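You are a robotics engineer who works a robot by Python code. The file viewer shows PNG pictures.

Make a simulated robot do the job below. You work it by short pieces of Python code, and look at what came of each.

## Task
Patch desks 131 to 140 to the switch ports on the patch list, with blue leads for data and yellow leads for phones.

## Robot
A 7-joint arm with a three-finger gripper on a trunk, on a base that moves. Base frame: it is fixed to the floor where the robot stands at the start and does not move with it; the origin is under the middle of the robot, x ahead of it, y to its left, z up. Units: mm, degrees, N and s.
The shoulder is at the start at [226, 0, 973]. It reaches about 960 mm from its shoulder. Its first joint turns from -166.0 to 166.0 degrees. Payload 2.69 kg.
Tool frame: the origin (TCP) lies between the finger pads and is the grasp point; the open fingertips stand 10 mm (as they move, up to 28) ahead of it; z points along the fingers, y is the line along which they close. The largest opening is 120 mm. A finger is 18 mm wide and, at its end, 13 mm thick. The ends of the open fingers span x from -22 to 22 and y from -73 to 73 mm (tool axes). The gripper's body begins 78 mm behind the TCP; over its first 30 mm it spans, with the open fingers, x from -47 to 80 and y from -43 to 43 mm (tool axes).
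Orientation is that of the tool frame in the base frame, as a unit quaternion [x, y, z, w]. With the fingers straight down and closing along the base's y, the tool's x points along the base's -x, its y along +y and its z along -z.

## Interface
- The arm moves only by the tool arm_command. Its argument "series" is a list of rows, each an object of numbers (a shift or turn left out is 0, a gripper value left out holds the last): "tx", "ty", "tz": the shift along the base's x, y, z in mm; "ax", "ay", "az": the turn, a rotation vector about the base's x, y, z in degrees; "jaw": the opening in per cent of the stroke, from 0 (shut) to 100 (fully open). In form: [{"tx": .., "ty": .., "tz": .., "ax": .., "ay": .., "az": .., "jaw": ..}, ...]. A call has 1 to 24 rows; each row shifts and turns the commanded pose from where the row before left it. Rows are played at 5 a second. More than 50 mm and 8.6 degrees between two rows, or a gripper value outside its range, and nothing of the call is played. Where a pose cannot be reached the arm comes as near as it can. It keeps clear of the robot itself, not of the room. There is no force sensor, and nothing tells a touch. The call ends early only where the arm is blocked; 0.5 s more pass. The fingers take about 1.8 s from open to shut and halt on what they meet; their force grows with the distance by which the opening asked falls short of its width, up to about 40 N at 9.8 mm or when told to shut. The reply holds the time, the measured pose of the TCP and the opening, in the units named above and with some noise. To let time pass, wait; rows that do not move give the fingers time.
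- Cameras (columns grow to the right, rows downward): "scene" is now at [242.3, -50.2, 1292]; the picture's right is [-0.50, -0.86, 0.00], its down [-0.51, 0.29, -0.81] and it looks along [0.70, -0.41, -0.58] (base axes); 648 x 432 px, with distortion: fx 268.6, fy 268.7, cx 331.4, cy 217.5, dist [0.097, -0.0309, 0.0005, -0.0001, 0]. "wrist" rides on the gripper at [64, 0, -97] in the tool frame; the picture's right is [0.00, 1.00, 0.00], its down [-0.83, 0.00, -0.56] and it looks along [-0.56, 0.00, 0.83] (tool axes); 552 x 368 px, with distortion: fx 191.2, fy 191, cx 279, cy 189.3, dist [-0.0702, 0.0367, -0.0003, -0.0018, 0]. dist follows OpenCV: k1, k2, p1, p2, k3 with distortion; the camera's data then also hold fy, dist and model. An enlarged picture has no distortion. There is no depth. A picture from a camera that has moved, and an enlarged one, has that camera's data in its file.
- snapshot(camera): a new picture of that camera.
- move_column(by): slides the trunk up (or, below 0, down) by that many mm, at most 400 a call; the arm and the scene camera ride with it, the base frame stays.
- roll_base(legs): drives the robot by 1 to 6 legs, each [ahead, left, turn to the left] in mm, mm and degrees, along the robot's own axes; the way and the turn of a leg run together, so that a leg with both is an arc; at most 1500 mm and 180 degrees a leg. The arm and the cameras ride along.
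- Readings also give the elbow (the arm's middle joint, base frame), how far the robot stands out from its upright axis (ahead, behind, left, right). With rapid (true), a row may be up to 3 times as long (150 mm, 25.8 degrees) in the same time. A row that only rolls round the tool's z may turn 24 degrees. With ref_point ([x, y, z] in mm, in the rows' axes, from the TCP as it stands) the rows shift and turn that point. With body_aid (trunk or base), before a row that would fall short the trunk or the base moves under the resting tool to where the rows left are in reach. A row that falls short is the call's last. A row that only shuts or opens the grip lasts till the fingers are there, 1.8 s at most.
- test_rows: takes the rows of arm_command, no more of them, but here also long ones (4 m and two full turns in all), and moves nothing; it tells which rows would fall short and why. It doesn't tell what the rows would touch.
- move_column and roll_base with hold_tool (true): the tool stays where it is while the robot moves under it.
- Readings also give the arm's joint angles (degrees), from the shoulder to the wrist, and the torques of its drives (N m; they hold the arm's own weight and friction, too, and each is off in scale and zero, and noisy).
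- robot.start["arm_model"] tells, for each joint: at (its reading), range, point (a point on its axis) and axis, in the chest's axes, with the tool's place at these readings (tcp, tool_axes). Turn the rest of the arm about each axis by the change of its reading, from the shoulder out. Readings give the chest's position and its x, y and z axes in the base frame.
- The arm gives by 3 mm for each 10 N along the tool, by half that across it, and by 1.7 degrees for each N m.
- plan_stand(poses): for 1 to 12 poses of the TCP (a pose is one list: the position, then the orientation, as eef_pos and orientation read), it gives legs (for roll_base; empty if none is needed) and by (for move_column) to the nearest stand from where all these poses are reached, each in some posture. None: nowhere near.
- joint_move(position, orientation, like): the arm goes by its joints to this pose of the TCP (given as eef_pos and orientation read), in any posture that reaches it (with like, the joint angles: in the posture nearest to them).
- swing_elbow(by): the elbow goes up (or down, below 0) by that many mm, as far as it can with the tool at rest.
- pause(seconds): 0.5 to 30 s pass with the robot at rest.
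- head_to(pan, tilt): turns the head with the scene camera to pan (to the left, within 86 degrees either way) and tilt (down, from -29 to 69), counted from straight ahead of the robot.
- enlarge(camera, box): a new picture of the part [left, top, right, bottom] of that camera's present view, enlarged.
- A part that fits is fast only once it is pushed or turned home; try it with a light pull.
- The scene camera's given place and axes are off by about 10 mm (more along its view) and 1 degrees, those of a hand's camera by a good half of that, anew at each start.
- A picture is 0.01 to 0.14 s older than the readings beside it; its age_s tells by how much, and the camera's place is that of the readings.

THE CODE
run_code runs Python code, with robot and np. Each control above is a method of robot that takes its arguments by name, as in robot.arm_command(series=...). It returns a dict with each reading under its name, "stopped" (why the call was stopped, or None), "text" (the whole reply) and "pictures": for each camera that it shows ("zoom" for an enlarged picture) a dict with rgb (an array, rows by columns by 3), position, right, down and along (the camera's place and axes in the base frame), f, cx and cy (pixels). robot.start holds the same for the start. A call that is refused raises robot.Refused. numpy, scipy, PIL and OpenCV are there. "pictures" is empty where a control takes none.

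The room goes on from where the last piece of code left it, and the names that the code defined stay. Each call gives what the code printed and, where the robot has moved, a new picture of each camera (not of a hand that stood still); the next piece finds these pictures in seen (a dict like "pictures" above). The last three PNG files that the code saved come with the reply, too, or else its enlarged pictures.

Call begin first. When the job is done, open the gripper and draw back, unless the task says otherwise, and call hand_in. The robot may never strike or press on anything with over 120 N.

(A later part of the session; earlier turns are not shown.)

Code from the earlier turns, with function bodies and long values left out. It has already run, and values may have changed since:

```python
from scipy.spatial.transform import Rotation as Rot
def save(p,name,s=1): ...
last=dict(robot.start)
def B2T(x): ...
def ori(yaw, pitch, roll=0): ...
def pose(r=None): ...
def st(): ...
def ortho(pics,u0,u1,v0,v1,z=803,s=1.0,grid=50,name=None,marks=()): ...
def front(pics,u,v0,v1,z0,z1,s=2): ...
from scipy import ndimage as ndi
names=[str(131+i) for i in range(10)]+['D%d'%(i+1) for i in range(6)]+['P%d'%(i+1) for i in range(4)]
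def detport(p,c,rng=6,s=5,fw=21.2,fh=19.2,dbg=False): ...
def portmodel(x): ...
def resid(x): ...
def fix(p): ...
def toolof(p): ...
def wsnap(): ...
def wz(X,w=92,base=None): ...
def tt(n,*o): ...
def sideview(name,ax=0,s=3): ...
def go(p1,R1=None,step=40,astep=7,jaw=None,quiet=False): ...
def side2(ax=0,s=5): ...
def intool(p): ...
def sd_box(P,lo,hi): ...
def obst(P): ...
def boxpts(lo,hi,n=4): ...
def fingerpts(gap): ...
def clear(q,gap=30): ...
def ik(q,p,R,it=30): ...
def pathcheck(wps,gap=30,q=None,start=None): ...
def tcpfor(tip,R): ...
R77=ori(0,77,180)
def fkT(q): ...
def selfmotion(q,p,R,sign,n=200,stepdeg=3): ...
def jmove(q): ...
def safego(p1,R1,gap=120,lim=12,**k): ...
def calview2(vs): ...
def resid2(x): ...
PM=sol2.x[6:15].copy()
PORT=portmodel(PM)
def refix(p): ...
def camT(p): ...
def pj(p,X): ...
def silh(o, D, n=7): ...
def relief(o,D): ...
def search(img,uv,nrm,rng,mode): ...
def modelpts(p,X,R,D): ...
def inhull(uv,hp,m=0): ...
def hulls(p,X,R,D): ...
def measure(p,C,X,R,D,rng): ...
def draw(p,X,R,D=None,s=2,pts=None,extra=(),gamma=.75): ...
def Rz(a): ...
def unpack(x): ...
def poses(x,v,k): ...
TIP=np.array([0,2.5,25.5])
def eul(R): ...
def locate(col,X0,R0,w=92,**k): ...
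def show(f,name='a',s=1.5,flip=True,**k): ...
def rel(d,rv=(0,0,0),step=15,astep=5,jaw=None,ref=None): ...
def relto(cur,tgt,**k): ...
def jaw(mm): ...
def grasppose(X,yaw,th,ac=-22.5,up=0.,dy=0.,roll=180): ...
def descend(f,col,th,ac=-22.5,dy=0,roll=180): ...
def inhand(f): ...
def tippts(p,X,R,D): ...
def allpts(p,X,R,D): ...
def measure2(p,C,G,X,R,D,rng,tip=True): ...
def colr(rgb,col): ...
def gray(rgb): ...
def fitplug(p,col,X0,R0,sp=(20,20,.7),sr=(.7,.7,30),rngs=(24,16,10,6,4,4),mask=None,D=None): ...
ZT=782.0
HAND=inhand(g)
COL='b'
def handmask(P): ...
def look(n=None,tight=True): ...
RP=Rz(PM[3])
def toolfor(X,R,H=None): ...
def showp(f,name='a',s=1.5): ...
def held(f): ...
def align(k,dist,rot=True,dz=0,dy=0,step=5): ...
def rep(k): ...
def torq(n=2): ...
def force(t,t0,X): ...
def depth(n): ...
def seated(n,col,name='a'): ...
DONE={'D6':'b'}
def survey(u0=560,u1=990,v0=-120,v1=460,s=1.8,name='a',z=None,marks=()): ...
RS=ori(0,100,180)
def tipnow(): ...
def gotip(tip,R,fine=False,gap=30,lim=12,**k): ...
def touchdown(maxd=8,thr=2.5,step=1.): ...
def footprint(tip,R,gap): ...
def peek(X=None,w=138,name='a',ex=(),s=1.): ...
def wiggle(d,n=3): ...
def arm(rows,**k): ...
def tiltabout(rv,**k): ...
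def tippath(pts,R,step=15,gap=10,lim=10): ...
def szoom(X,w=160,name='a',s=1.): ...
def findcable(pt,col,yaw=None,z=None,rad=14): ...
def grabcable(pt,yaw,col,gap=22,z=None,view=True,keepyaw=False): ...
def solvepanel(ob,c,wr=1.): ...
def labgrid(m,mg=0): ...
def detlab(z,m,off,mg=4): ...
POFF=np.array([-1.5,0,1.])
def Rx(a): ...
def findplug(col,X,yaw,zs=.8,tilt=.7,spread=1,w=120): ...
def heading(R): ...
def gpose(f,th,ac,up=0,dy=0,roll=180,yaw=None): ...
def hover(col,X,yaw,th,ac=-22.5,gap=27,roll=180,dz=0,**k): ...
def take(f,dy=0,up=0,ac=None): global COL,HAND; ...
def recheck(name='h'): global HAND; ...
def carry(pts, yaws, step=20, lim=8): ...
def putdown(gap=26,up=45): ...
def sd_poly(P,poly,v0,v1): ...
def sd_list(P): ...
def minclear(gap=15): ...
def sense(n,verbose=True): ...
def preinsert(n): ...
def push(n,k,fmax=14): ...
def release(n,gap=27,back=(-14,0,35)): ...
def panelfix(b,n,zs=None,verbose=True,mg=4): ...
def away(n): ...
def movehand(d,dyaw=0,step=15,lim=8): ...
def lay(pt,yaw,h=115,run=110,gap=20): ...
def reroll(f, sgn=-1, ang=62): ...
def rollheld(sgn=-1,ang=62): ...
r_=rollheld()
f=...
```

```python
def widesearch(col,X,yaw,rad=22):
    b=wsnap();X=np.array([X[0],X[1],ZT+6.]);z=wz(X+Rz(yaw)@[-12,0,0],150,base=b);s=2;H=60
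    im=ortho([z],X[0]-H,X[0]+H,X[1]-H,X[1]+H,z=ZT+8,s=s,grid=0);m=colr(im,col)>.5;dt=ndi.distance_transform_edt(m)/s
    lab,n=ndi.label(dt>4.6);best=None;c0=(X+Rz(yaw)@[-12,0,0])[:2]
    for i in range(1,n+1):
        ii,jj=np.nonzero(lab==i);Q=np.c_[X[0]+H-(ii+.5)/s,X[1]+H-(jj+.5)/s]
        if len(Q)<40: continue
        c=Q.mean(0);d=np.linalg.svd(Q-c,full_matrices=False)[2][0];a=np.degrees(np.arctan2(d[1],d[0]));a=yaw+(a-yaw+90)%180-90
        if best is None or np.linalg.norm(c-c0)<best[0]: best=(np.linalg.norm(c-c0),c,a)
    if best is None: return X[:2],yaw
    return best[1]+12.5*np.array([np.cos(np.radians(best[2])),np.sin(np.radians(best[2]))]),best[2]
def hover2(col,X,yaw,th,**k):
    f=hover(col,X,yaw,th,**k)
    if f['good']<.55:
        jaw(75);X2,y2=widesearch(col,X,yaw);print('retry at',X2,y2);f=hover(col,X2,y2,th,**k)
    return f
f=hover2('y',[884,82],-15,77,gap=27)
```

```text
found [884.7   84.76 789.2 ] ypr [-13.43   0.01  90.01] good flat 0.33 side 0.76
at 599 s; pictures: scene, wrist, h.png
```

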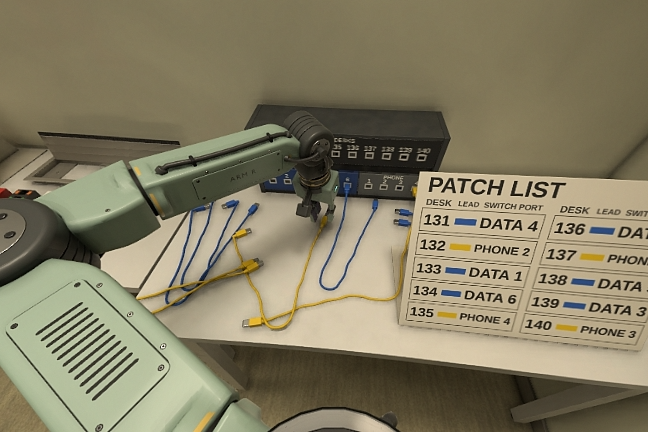

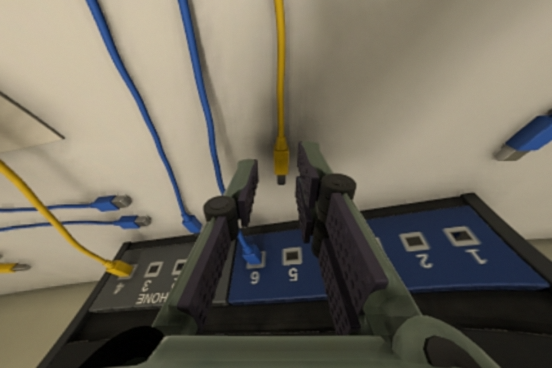

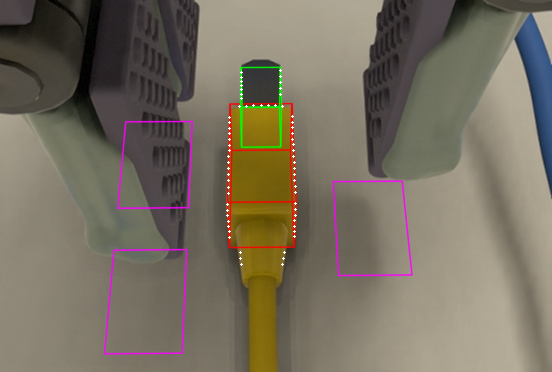

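```python
def tipover(f,sgn=1,gap=40):
    # sgn +1: the thumb pushes to the plug's left
    yw=heading(f['R']);R=ori(yw,90,180);L=Rz(yw)@[0,1,0];C=f['X']+Rz(yw)@[-10,0,0];zb=f['X'][2]-7
    t=np.array([C[0],C[1],zb+25])+L*sgn*(gap/2-6-2.)
    relto(f['tool'],(t-R@TIP,R),jaw=gap/1.2);robot.pause(seconds=.7)
    b=wsnap();z=wz(C,92,base=b);g=fitplug(z,f['col'],f['X'],f['R'],sp=(3,2,3),sr=(.7,4,.7),rngs=(14,10,6,4,4));C=g['X']+Rz(yw)@[-10,0,0];zb=g['X'][2]-7
    t=np.array([C[0],C[1],zb+8.5])+L*sgn*(gap/2-6-1.5);relto(toolof(b),(t-R@TIP,R),step=4)
    for dy,dz in((1.5,.3),(3.3,2.7),(3.8,1.9),(4.2,1.),(5,0)): rel(L*sgn*dy+[0,0,dz],step=1.5)
    rel([0,0,25]);return f['X'][:2]+L[:2]*sgn*14,yw
X2,y2=tipover(f);f=hover2('y',X2,y2,77,gap=27)
```

```text
found [886.15  92.97 788.37] ypr [-10.84  -0.02  89.16] good flat 0.28 side 0.60
at 609 s; pictures: scene, wrist, h.png
```

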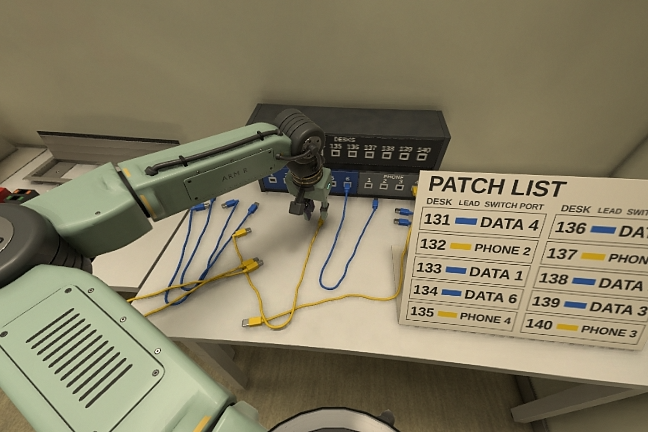

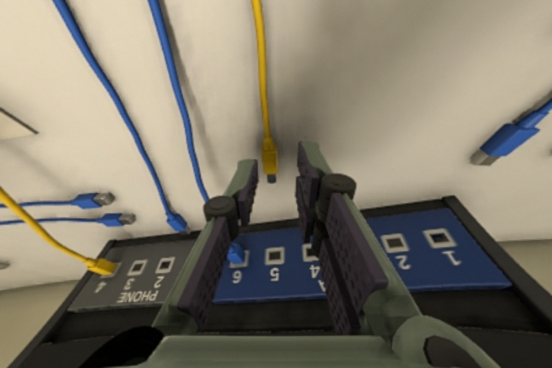

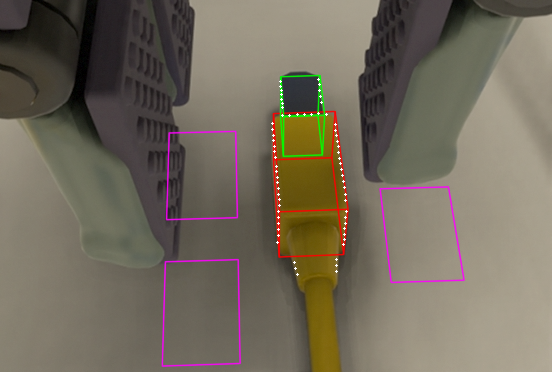

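```python
if grabcable([812,108],-10,'y',view=False):
    rel([0,30,70]);robot.pause(seconds=1);t=tipnow()[0];szoom(t+[35,0,-25],90,'g',.9)
    rel([0,0,-18]);rel([0,55,-46],step=6);jaw(20);rel([0,0,60]);jaw(80);robot.pause(seconds=.5)
    b=wsnap();ortho([b,wz([860,170,ZT],200,base=b)],780,930,80,260,z=ZT+7,s=3,name='a')
```

```text
cable [810.97 106.14] -14.515773730011915
touch after 5.0 F [ 0.31 -0.14 -5.02] tip [810.49 105.95 782.05]
gap 3.2
at 632 s; pictures: scene, wrist, g.png, a.png
```

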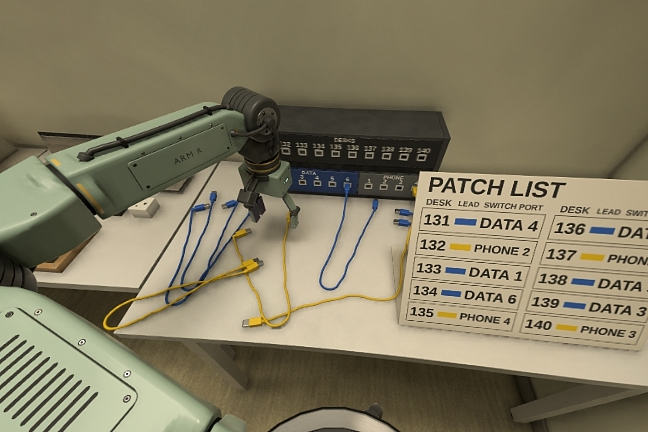

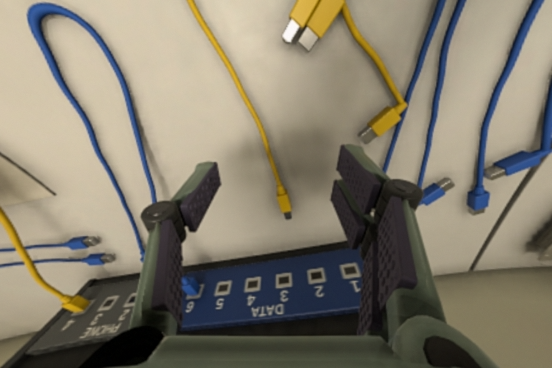

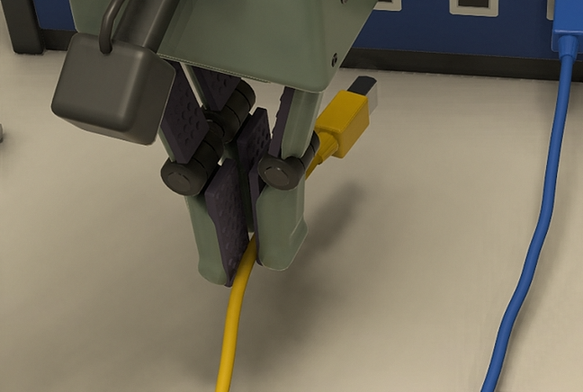

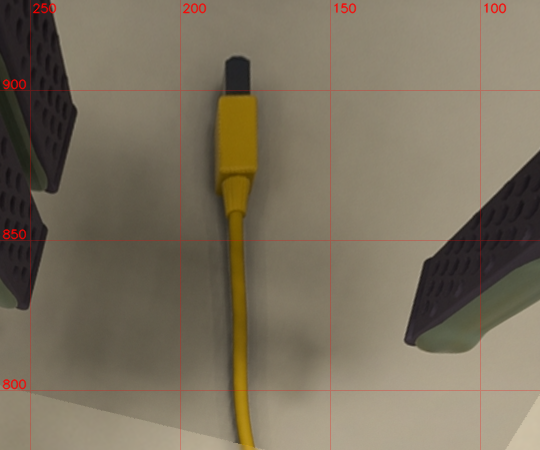

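```python
def tipover(f,sgn=1,gap=38,z0=7.,path=((1.5,.3),(3.3,2.),(3.8,1.6),(4.2,1.),(6,0))):
    yw=heading(f['R']);R=ori(yw,90,180);L=Rz(yw)@[0,1,0];C=f['X']+Rz(yw)@[-10,0,0];zb=f['X'][2]-7
    t=np.array([C[0],C[1],zb+25])+L*sgn*(gap/2-6-2.)
    relto(f['tool'],(t-R@TIP,R),jaw=gap/1.2);robot.pause(seconds=.7)
    b=wsnap();z=wz(C,92,base=b);g=fitplug(z,f['col'],f['X'],f['R'],sp=(3,2,3),sr=(.7,4,.7),rngs=(14,10,6,4,4));C=g['X']+Rz(yw)@[-10,0,0];zb=g['X'][2]-7
    t=np.array([C[0],C[1],zb+z0])+L*sgn*(gap/2-6-1.5);relto(toolof(b),(t-R@TIP,R),step=4);ims=[]
    for dy,dz in path: rel(L*sgn*dy+[0,0,dz],step=1.5);ims.append(wz(C,92)['rgb'][::-1,::-1][40:330,130:430])
    save(np.hstack(ims),'g',.8);rel([0,0,25]);return f['X'][:2]+L[:2]*sgn*14,yw
f=hover2('y',[899,181],0,90,ac=-11.5,gap=30)
X2,y2=tipover(f,-1);f=hover2('y',X2,y2,77,gap=27)
```

```text
found [891.17 180.23 789.25] ypr [ 0.76  0.02 90.14] good flat 0.27 side 0.76
found [896.28 162.31 789.1 ] ypr [-1.33 -0.   89.91] good flat 0.33 side 0.76
at 644 s; pictures: scene, wrist, g.png, h.png
```

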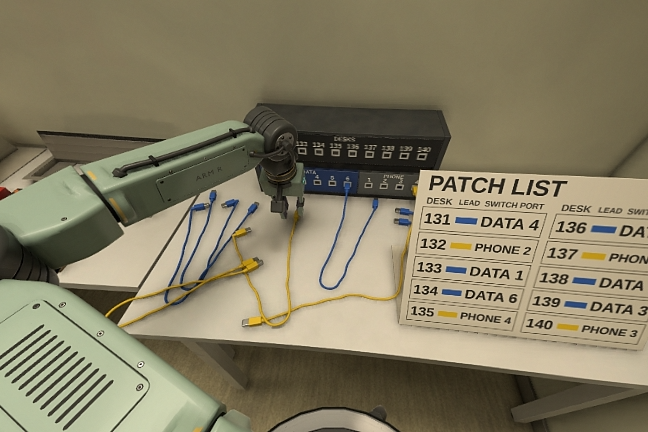

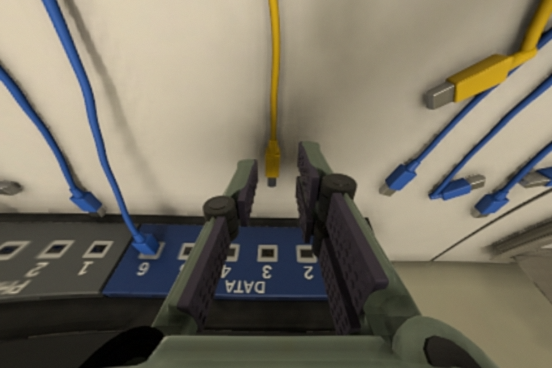

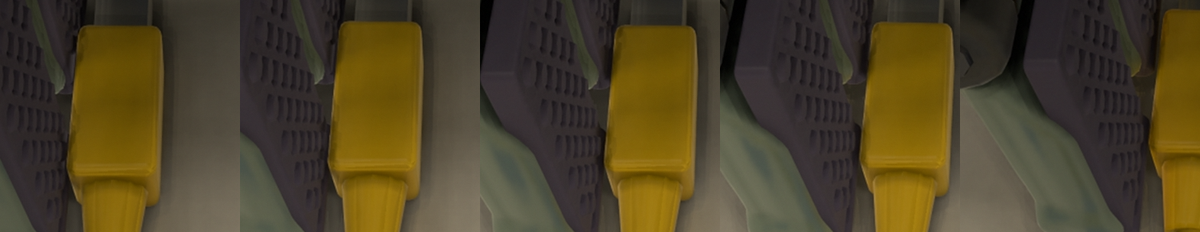

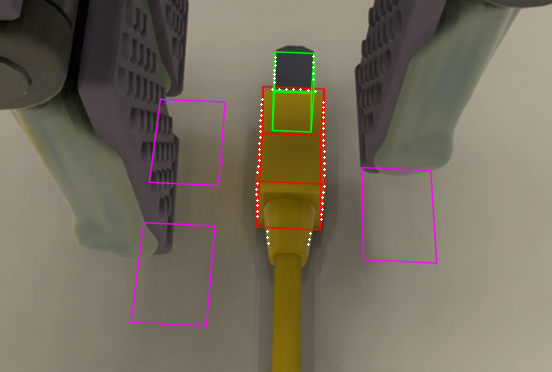

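```python
def rollheld(sgn=-1,ang=58):
    robot.pause(seconds=.5);o,R=toolof(wsnap());X=o+R@HAND[0];yw=heading(R@HAND[1]);ax=Rz(yw)@[1,0,0];L=Rz(yw)@[0,1,0]*(-sgn);C=X-11.5*ax
    Q=Rot.from_rotvec(ax*sgn*ang,degrees=True).as_matrix();t=o+R@TIP;R2=Q@R;t2=C+Q@(t-C)
    w,q,e=pathcheck([(t2-R2@TIP,R2),(t2-[0,0,14]-R2@TIP,R2)],gap=14);w.pop('fing-table',0);print(w,q,e)
    if e>.01 or (w and min(w.values())<6): print('cannot roll');return None
    sn=lambda: wz(C+[0,0,-18],92)['rgb'][::-1,::-1][20:350,110:440]
    rel([0,0,0],ax*sgn*ang,ref=C-o,astep=6);rel([0,0,-14]);touchdown(maxd=18,thr=1.5,step=1.);ims=[sn()]
    jaw(17);robot.pause(seconds=.5);ims.append(sn());rel(L*6,step=2);ims.append(sn());rel(L*12+[0,0,1],step=3);ims.append(sn());rel(-R2[:,2]*12+[0,0,45],step=8)
    save(np.hstack(ims),'g',.8);rel([0,0,0],-ax*sgn*ang,ref=R2@TIP,astep=8);return X[:2]+L[:2]*4,yw
f=hover2('y',f['X'][:2],0,90,ac=-11.5,gap=26)
if take(f,ac=-11.5,up=8):
    rel([0,0,20]);movehand([-25,-15,0],8);r_=rollheld()
    if r_: f=hover2('y',r_[0],r_[1],77,gap=27)
```

```text
found [894.97 160.68 789.07] ypr [-1.2  -0.01 89.81] good flat 0.26 side 0.77
took: F [-0.01 -0.19 -0.17] good 0.68 hand [-11.     2.06  26.65] gap 12.9
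{'hand-table': 36} [ -79.   72.   84.   83. -128.  -83.   -9.] 0.0
touch after 5.0 F [-0.18  0.24 -1.87] tip [859.26 147.49 791.96]
found [859.93 151.78 787.95] ypr [29.71  0.03 -0.07] good flat 0.11 side 0.09
retry at [884.08 137.1 ] 0.32104990205490935
found [884.83 135.68 789.34] ypr [ 0.23  0.03 89.96] good flat 0.32 side 0.76
at 674 s; pictures: scene, wrist, g.png, h.png
```

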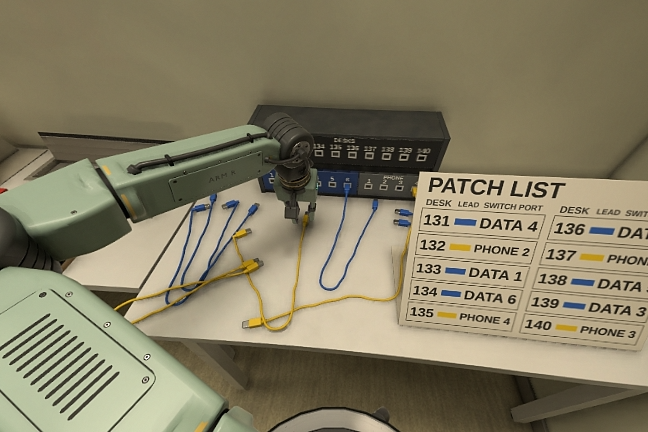

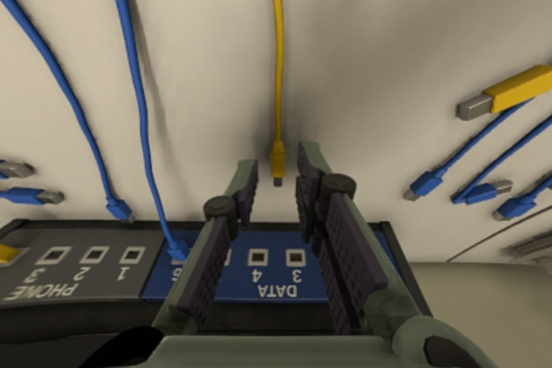

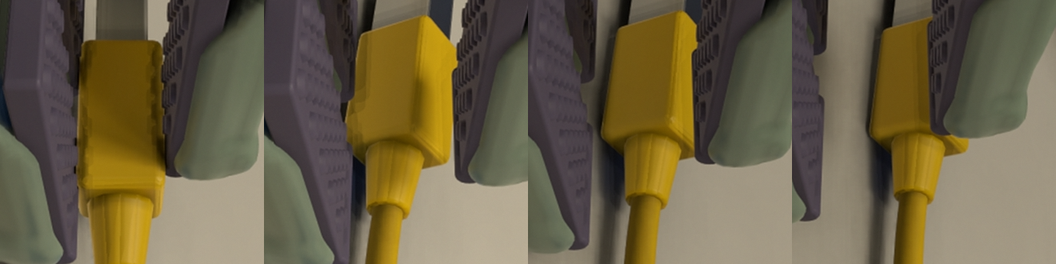

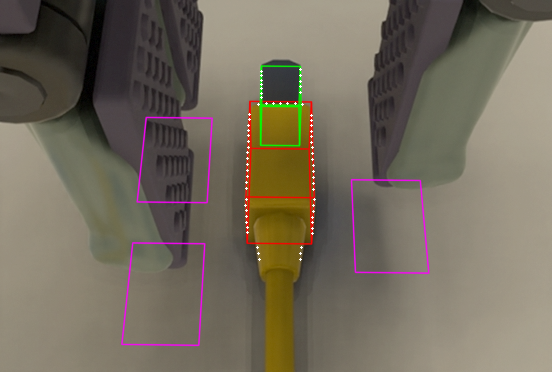

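```python
def panelfix(b,n,zs=None,verbose=True,mg=4):
    c=PORT[n];cs=[(c+[0,0,14],92)];Rt=toolof(b)[1];horiz=abs(Rt[2,1])>.7
    if horiz: cs=[(c+[0,-60,10],110),(c+[0,-30,-90],150),(c+[0,60,-90],170),(c+[0,-150,-40],120)]
    else:
        for dv in(-105,105):
            if -200<c[1]+dv<290: cs.append((c+[0,dv,12],160))
        if not -100<c[1]<180: cs.append((c+[0,-190*np.sign(c[1]),12],150))
    zs=[wz(X,w,base=b) for X,w in cs];ob=[];nm=[]
    for z in zs:
        o=B2T(z['position'])
        for m in names:
            if abs(PORT[m][1]-c[1])>260: continue
            d=None if m in DONE else detport(z,PORT[m]+POFF,rng=mg)
            if d is not None and abs(d[2]-21.2)<.9 and abs(d[3]-19.4)<1.0: r_=d[0]-o;ob.append((PORT[m],o,r_/np.linalg.norm(r_)));nm.append(m)
            d=detlab(z,m,POFF,mg)
            if d is not None: r_=d-o;ob.append((PORT[m]+[0,0,20.5],o,r_/np.linalg.norm(r_)));nm.append('L'+m)
    if len(ob)<2 or np.ptp([o[0][1] for o in ob])<40: print('few marks',nm);return None
    x,e=solvepanel(ob,c)
    if verbose or e.max()>.6 or len(ob)<3: print('panel d',x,nm,'err',e.max().round(2),np.median(e).round(2))
    return x[:3]
def carryR(pts,Rs,step=20,lim=8):
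    T=[toolfor(p,R) for p,R in zip(pts,Rs)]
    return tippath([t[0]+t[1]@TIP for t in T],[t[1] for t in T],step=step,gap=15,lim=lim)
if take(f):
    rel([0,0,22]);k=recheck()
    carryR([[880,125,880],[885,110,930],PORT['134']+[-28,0,1]],[RP@Rx(90),RP,RP]);print(minclear());st()
    k=preinsert('134')
```

```text
took: F [-0.16  0.04  0.22] good 0.59 hand [-23.39   2.78  29.54] gap 12.9
in hand shift [ 0.2  -0.33  0.12] ypr [-0.32 -1.41 89.8 ] good 0.49 med 0.38 gap 12.9
rot in hand [-0.1  -0.57  1.52]
{'upper-table': 40, 'fore-table': 43, 'wrist-panel': 44, 'hand-panel': 32, 'fing-panel': 31}
t 686.6 pos [918.35 132.93 933.2 ] z [ 0.22 -0.97  0.  ] x [-0.97 -0.22  0.  ] gap 12.9 q [-68.8, 61.1, 65.6, 75.2, -143.0, -81.4, -13.4] elb [517.95 307.81 872.7 ]
134 front-port [-29.23   2.36   3.15] ypr [ 0.1   0.28 -0.15]
134 front-port [-17.42  -0.17   0.06] ypr [ 0.18 -0.33  0.02]
at 690 s; pictures: scene, wrist, h.png, p.png
```

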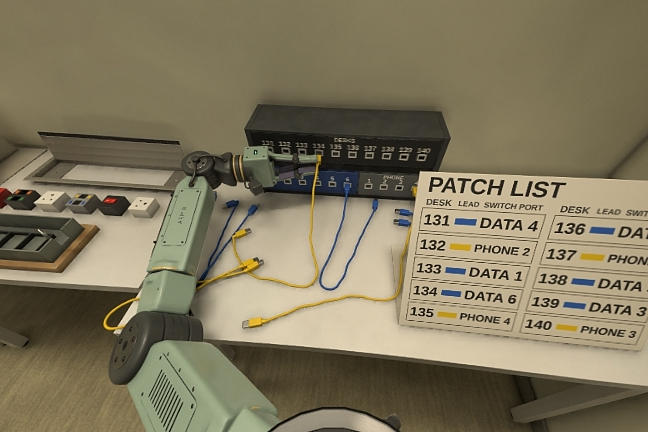

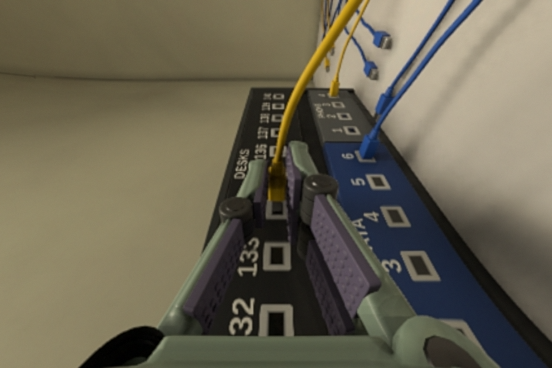

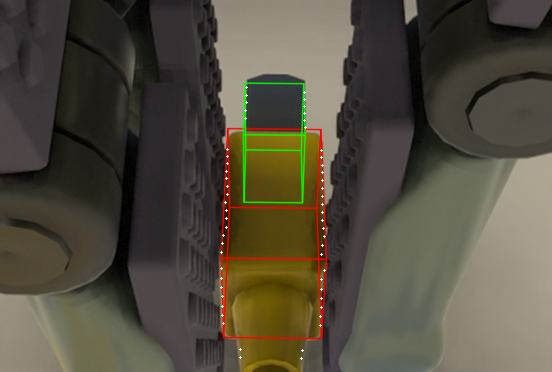

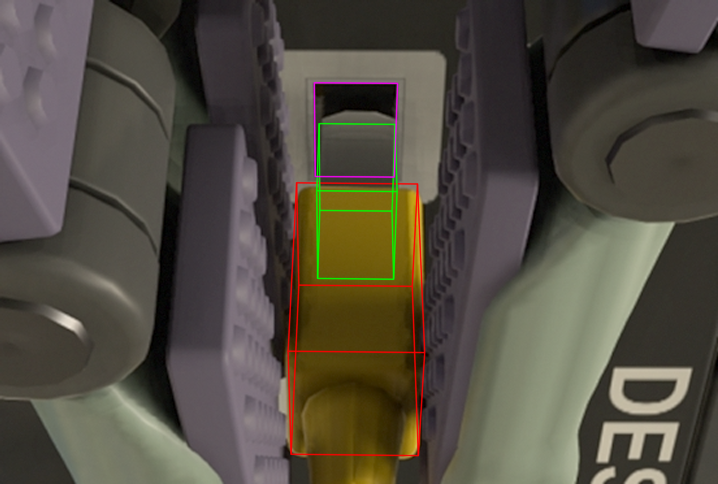

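```python
def parkin(n,k):
    t0=torq(2);e=k['e'];rel(RP@[-4-e[0],-e[1],-e[2]],step=1.5);k=sense(n,False);Fv=force(torq(1),t0,k['port']);print('in',k['e'],'F',Fv)
    if k['e'][0]<-7: showp(k,'q',s=1.3);print('BLOCKED');return False
    rel(RP@[-1,0,0]);jaw(26);R=pose()[1];rel(-R[:,2]*30+[-12,0,0],step=10);return True
def regrasp(n,th=75,b_=-4.5):
    global HAND
    c=PORT[n]+POFF;R=ori(PM[3],th,180)
    tippath([c+[-50,40,25],c+[-50,0,45],c+[-30,0,30]],[Rot.from_rotvec([-50,0,0],degrees=True).as_matrix()@R,R,R],step=25,gap=26);robot.pause(seconds=.5)
    def loc(X):
        b=wsnap();d=panelfix(b,n,verbose=False);z=wz(X+[-10,0,0],92,base=b);X0=PORT[n]+d;X0[0]=X[0]
        g=fitplug(z,COL,X0,RP,sp=(4,.3,.3),sr=(1,1,1),rngs=(14,10,6,4,4));g['tool']=toolof(b);g['port']=PORT[n]+d;print('in holder',g['X']-g['port'],eul(g['R']),g['good']);return g
    g=loc(c+[-4.5,0,0]);relto(g['tool'],(g['X']+RP@[-23,0,b_]-R@TIP,R),step=6);robot.pause(seconds=.5);g=loc(g['X']);showp(g,'g',s=1)
    HAND=inhand(g);jaw(0);HAND[0][1]=2.5;print(HAND[0],last['finger_gap']);rel(RP@[-28,0,0],step=2)
    return recheck()
if parkin('134',k): k=regrasp('134');st()
```

```text
in [-6.12  0.1  -0.42] F [6.5  1.26 0.83]
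in holder [-5.83 -0.25  0.12] [ 1.87 -0.38 -0.04] 0.36363636363636365
in holder [-6.1 -0.3  0.2] [ 1.98  0.11 -0.02] 0.5795454545454546
[-22.24   2.5   26.68] 14.8
in hand shift [ 0.12 -0.02  0.27] ypr [ 0.05 -1.11  0.22] good 0.30 med 0.36 gap 14.8
rot in hand [ 0.32 -1.29 -1.8 ]
t 707.4 pos [916.01 106.1  951.3 ] z [ 0.26  0.   -0.97] x [-0.97 -0.   -0.26] gap 14.8 q [-62.4, 105.6, 81.3, 100.3, -97.3, -83.8, -40.1] elb [ 557.7   310.59 1135.1 ]
at 708 s; pictures: scene, wrist, g.png, h.png
```

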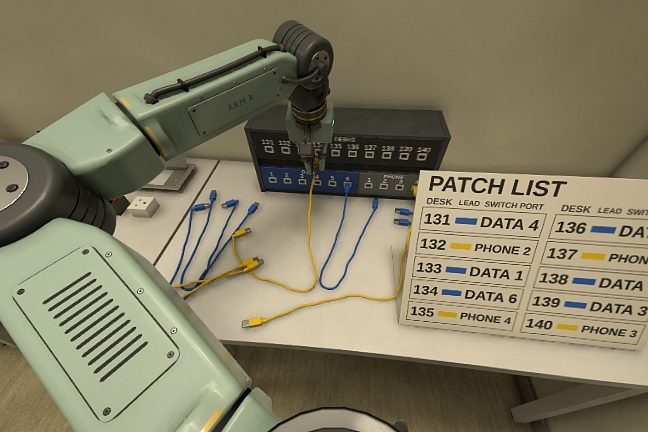

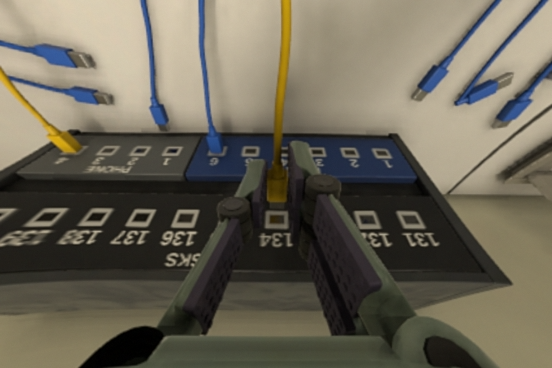

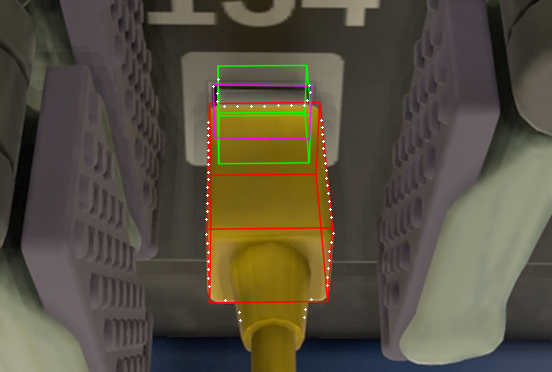

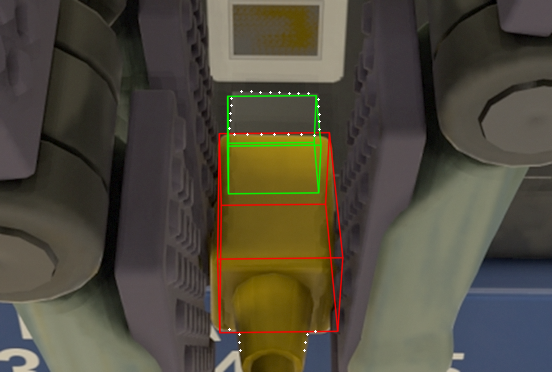

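```python
HAND=inhand(k)
carry([[945,60,900],[948,-30,870],PORT['P3']+[-27,0,18],PORT['P3']+[-27,0,1]],[0,0,0,0],lim=0);print(minclear())
k=preinsert('P3')
```

```text
{'fore-list': 16, 'wrist-list': 42, 'wrist-panel': 44, 'hand-list': 23, 'hand-panel': 31, 'fing-panel': 28, 'fing-table': 38}
P3 front-port [-28.34  -1.59  -0.99] ypr [-0.   -0.01  0.19]
P3 front-port [-17.17   0.54   0.34] ypr [-0.   -0.05  0.17]
P3 front-port [-17.17   0.56   0.33] ypr [ 0.   -0.04  0.18]
at 716 s; pictures: scene, wrist, p.png
```

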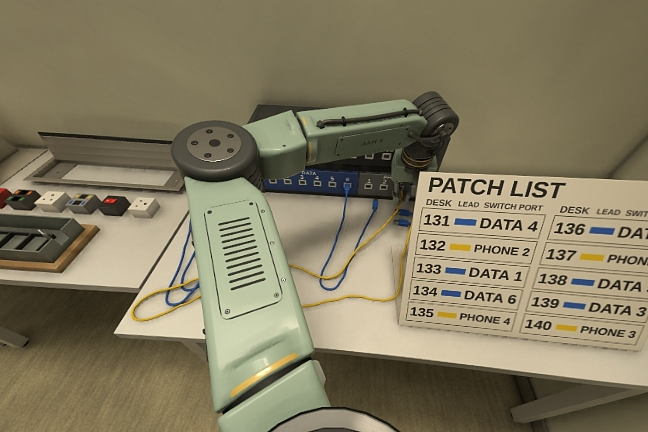

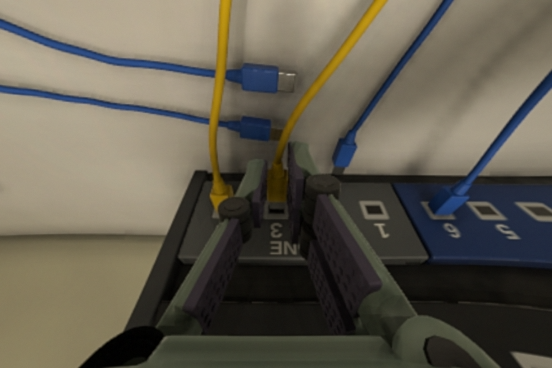

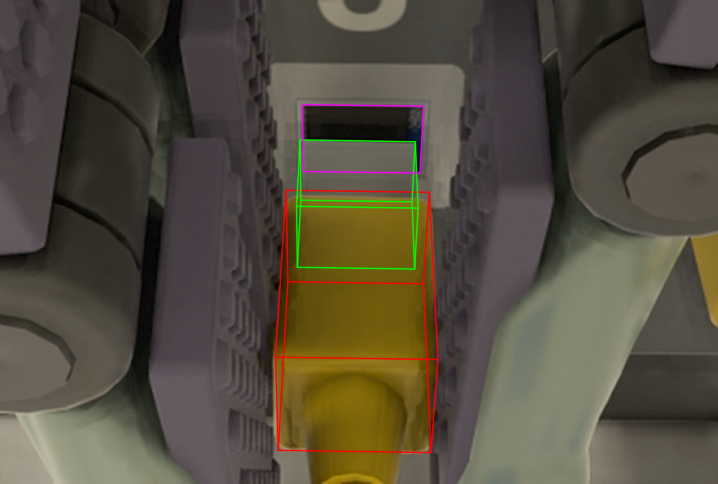

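```python
def push(n,k,fmax=14):
    t0=torq(2);e=k['e'];rel(RP@[-6.5-e[0],-e[1],-e[2]],step=1.5);k=sense(n,False);Fv=force(torq(1),t0,k['port']);print('in',k['e'],'F',Fv)
    if k['e'][0]<-9.5 or np.linalg.norm(Fv)>12: showp(k,'q',s=1.3);print('BLOCKED');return False
    rel(RP@[-k['e'][0]+2.5,0,0],step=1.2)
    for i in range(7):
        k=sense(n,False);Fv=force(torq(1),t0,k['port'])
        if Fv[0]>fmax-2 or np.linalg.norm(Fv)>22: break
        rel(RP@[1.5,0,0])
    home=k['e'][0];print('home',k['e'],'F',Fv)
    if home<-1.2: showp(k,'q',s=1.3);print('NOT HOME');return False
    back=0
    for i in range(8):
        d=max(1.,(Fv[0]+3)/3.4);rel(RP@[-d,0,0],step=1.5);back+=d;Fv=force(torq(1),t0,k['port'])
        if Fv[0]<-2.5: break
    k=sense(n,False);print('pull',Fv,k['e'])
    if k['e'][0]<home-.6 or Fv[0]>-1.5: print('CAME BACK');return False
    rel(RP@[back*.85,0,0],step=1.5);rel(RP@[-back*.5,0,0],step=1.5);return True
def away(n):
    v=PORT[n][1];tippath([[938,v,900],[925,max(v,0),920],[770,170,975]],[R77,R77,RS],step=30,gap=30,lim=3);jaw(120)
if push('P3',k):
    release('P3',back=(-10,0,35));away('P3');SP=survey(u0=560,u1=980,v0=-130,v1=400,s=1.8)
```

```text
in [-7.1  -0.09  0.25] F [ 3.19 -1.98 -0.56]
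home [-0.62 -0.1   0.46] F [15.87 -3.45 -2.28]
pull [-3.87 -2.05  0.6 ] [-0.96 -0.16  0.44]
P3 seated: front-port [-0.11 -0.21  0.11] good 0.45
at 738 s; pictures: scene, wrist, s.png, a.png
```

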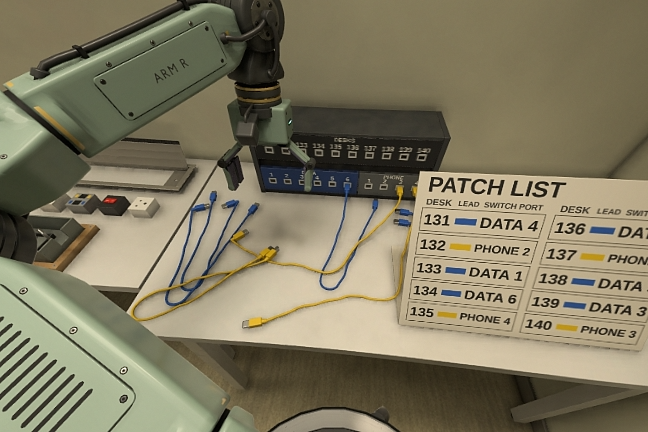

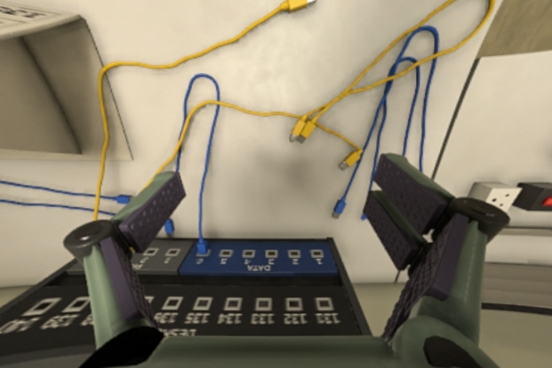

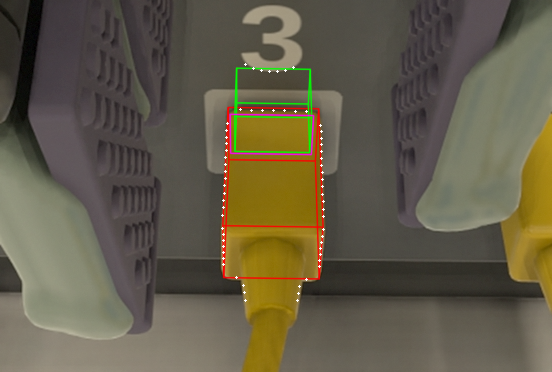

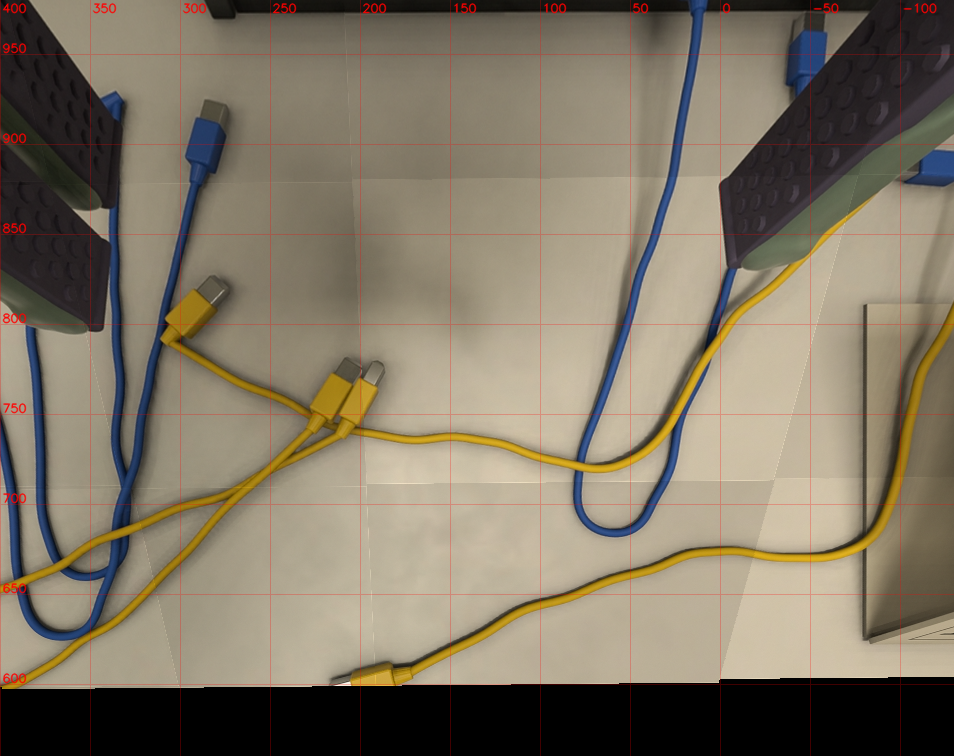

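```python
tippath([[700,280,900]],ori(-40,90,180),step=40,gap=60)
if grabcable([672,296],-45,'y',gap=18):
    rel([0,0,25]);movehand([80,-35,5],15);rel([-6,3,-27],step=8);jaw(20);rel([0,0,60]);jaw(80)
    t=tipnow()[0];go([800,210,900],ori(-30,90,180));robot.pause(seconds=.5)
    b=wsnap();ortho([b,wz([830,200,ZT],220,base=b)],720,920,100,330,z=ZT+7,s=2.5,name='a')
```

```text
cable [674.19 297.95] -45.73179879746601
touch after 2.0 F [ 0.24  0.21 -3.78] tip [675.1  297.58 785.98]
gap 1.5
at 748 s; pictures: scene, wrist, g.png
```

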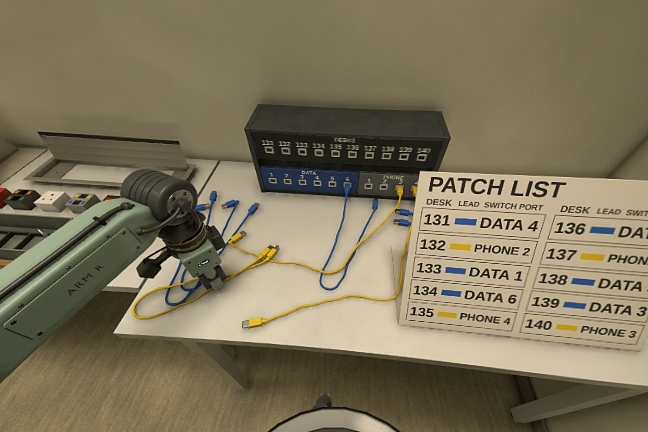

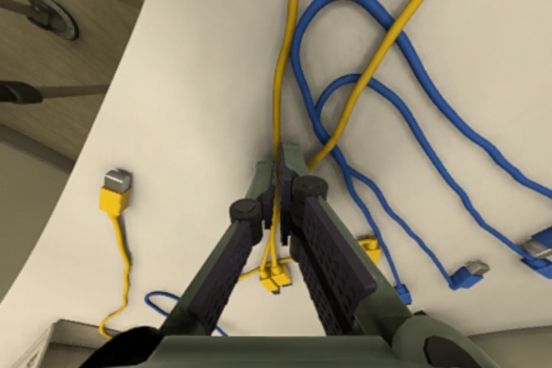

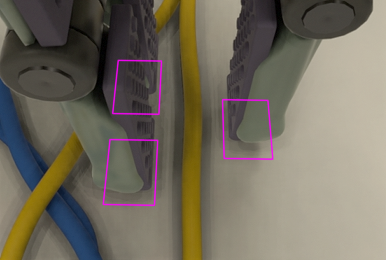

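```python
def clutter(pt,z,H=65,s=3):
    b=wsnap();p=wz([pt[0],pt[1],z],190,base=b);im=ortho([b,p],pt[0]-H,pt[0]+H,pt[1]-H,pt[1]+H,z=z,s=s,grid=0)
    m={c:colr(im,c)>.5 for c in 'by'};dist=ndi.distance_transform_edt(~(m['b']|m['y']))/s
    def D(Q): return ndi.map_coordinates(dist,[(pt[0]+H-Q[:,0])*s-.5,(pt[1]+H-Q[:,1])*s-.5],order=1,mode='nearest')
    return im,m,D,toolof(b)
def footpts(tip,R,gap):
    P=np.vstack([boxpts([x0,y0,0],[x1,y1,0],7)[::7] for x0,x1,y0,y1 in((-9,9,-gap/2-12,-gap/2),(4,22,gap/2,gap/2+12),(-22,-4,gap/2,gap/2+12))]);return (np.array(tip)+P@R.T)[:,:2]
def grabcable(pt,yaw,col,gap=17,z=None,view=False,along=25,flip=False):
    R=ori(yaw,90,180);zz=ZT if z is None else z;pt=np.array(pt,float);H=65;s=3
    gotip([pt[0],pt[1],zz+45],R,jaw=70,gap=85,lim=8);robot.pause(seconds=.8)
    im,m,D,tl=clutter(pt,zz+3);dt=ndi.distance_transform_edt(m[col])/s
    ii,jj=np.nonzero((dt>1.4)&(dt<3.6)&(dt>=ndi.maximum_filter(dt,5)-.3));Q=np.c_[pt[0]+H-(ii+.5)/s,pt[1]+H-(jj+.5)/s];best=None;d0=Rz(yaw)[:2,0]
    for c in Q[::3]:
        al,la=(c-pt)@d0,abs(np.cross(np.r_[d0,0],np.r_[c-pt,0])[2])
        if abs(al)>along or la>7+.3*abs(al): continue
        N=Q[np.linalg.norm(Q-c,axis=1)<9];c2=N.mean(0);d=np.linalg.svd(N-c2,full_matrices=False)[2][0];a=np.degrees(np.arctan2(d[1],d[0]));a=yaw+(a-yaw+90)%180-90
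        if abs(a-yaw)>35: continue
        sc=min(D(footpts([c2[0],c2[1],0],ori(a,90,180),gap)).min(),3.5)-.03*np.linalg.norm(c2-pt)
        if best is None or sc>best[0]: best=(sc,c2,a,D(footpts([c2[0],c2[1],0],ori(a,90,180),gap)).min())
    print('cable',best)
    if best is None or best[3]<1: save(im,'g',1.5);print('NO ROOM');return False
    _,c,a,_=best;R=ori(a,90,180)
    relto(tl,(np.array([c[0],c[1],zz+22])-R@TIP,R),jaw=gap/1.2);jaw(gap);robot.pause(seconds=.5);c,a2,tl=findcable(c,col,a,zz+3,rad=8);relto(tl,(np.array([c[0],c[1],zz+4])-R@TIP,R),step=6)
    touchdown(maxd=8,thr=3.5);rel([0,0,.5]);jaw(0);print('gap',last['finger_gap'])
    return last['finger_gap']>2.3
jaw(18);rel([0,0,45]);tippath([[672,296,850],[672,296,851]],[ori(45,90,180),ori(135,90,180)],step=40)
if grabcable([672,296],135,'y',gap=16):
    rel([0,0,25]);movehand([80,-35,5],15);rel([-6,3,-27],step=8);jaw(20);rel([0,0,60]);jaw(80)
    go([790,210,900],ori(60,90,180));go([800,210,900],ori(-30,90,180));robot.pause(seconds=.5)
    b=wsnap();ortho([b,wz([830,200,ZT],220,base=b)],720,920,100,330,z=ZT+7,s=2.5,name='a')
```

```text
cable (np.float64(3.078174357247019), array([661.11, 304.89]), np.float64(135.0785353491602), np.float64(3.555522066186356))
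touch after 7.0 F [ 0.68 -0.23 -4.58] tip [659.75 304.95 781.02]
gap 3.1
at 787 s; pictures: scene, wrist, a.png
```

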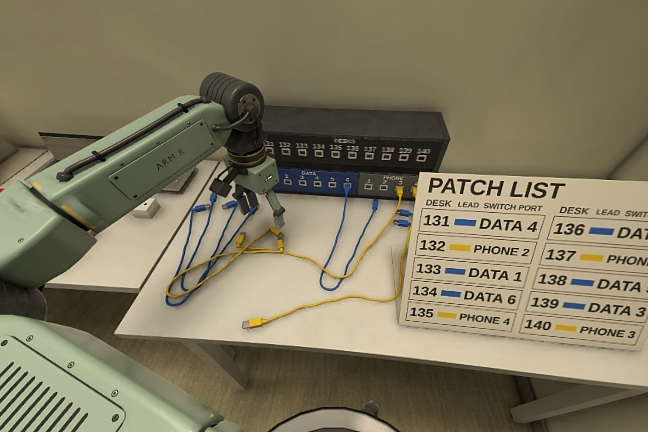

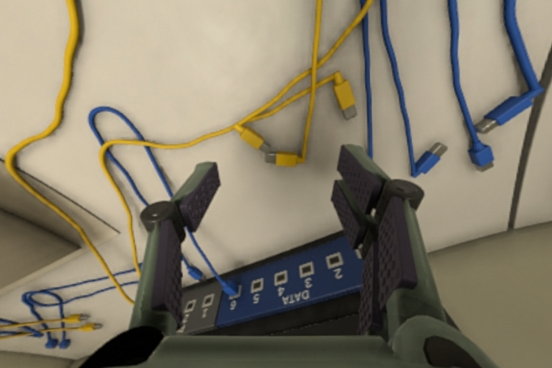

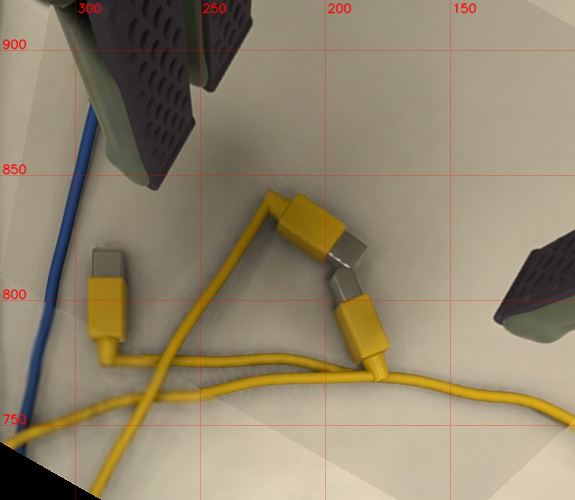

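```python
tippath([[830,210,880]],ori(-100,90,180),step=40,gap=60)
f=hover2('y',[822,197],-125,90,ac=-13,gap=25)
if not f['side'] and f['good']>.5 and take(f):
    carry([[835,200,815],[880,170,815],[890,160,793]],[-110,-40,-30]);putdown()
    f=hover2('y',[890,160],-30,77,gap=26)
```

```text
found [824.18 194.15 787.68] ypr [-125.26    0.2    -0.06] good flat 0.68 side 0.38
took: F [-0.01 -0.13  0.72] good 0.72 hand [-13.64   3.02  19.81] gap 14.6
touch after 7.5 F [ 0.02 -0.17 -5.7 ] tip [875.99 165.08 782.9 ]
found [885.41 158.96 787.3 ] ypr [-37.72   0.13   0.56] good flat 0.74 side 0.38
at 812 s; pictures: scene, wrist, h.png
```

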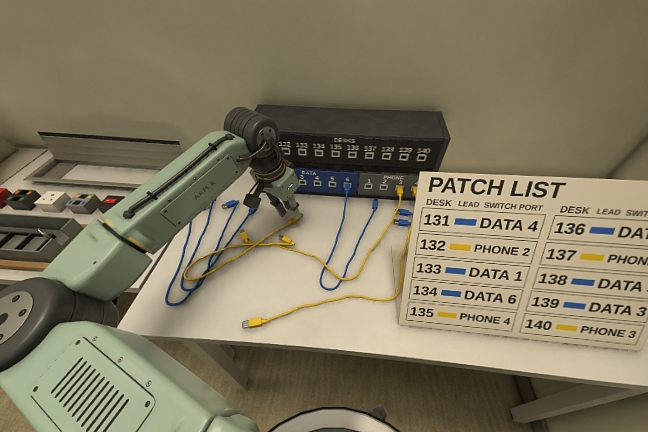

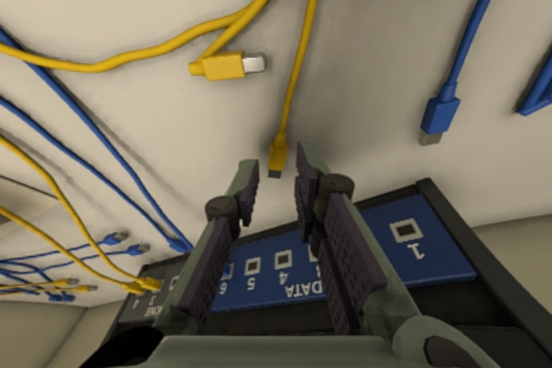

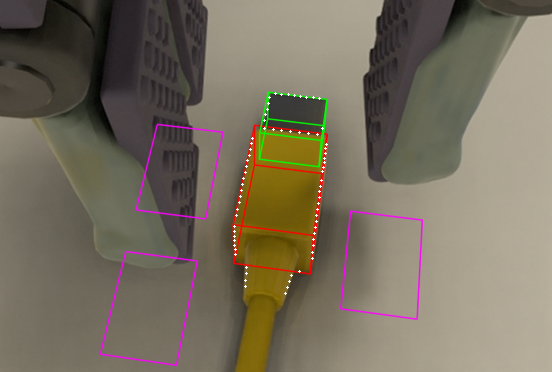

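```python
def okhand(k):
    X,R=held(k);return np.linalg.norm(k['X']-X)<1.0 and np.degrees(Rot.from_matrix(R.T@k['R']).magnitude())<3.5
if take(f):
    rel([0,0,22]);k=recheck()
    if okhand(k):
        carry([[900,140,900],[935,40,920],[948,-50,880],PORT['P2']+[-27,0,18],PORT['P2']+[-27,0,1]],[-30,-10,0,0,0],lim=0);print(minclear())
        k=preinsert('P2')
        if push('P2',k):
            release('P2',back=(-10,0,35));away('P2');SP=survey(u0=560,u1=980,v0=-130,v1=400,s=1.8)
```

```text
took: F [ 0.18  0.05 -0.22] good 0.72 hand [-22.07   2.77  30.18] gap 14.9
in hand shift [-0.05  0.05 -0.01] ypr [-38.08   0.43   0.16] good 0.30 med 0.24 gap 14.9
rot in hand [ 0.03  0.22 -0.4 ]
{'fore-list': 32, 'wrist-panel': 43, 'hand-panel': 30, 'fing-panel': 28, 'fing-table': 40}
P2 front-port [-27.84  -0.31  -1.64] ypr [-0.17 -0.17  0.06]
P2 front-port [-17.19  -0.31   0.34] ypr [-0.07 -0.23  0.17]
in [-7.72  0.32  0.76] F [ 2.64 -0.18  3.81]
home [-0.94  0.13  1.01] F [13.04 -2.66  3.87]
pull [-4.65  0.08  5.37] [-1.03  0.12  0.95]
P2 seated: front-port [0.01 0.07 0.1 ] good 0.47
at 847 s; pictures: scene, wrist, p.png, s.png, a.png
```

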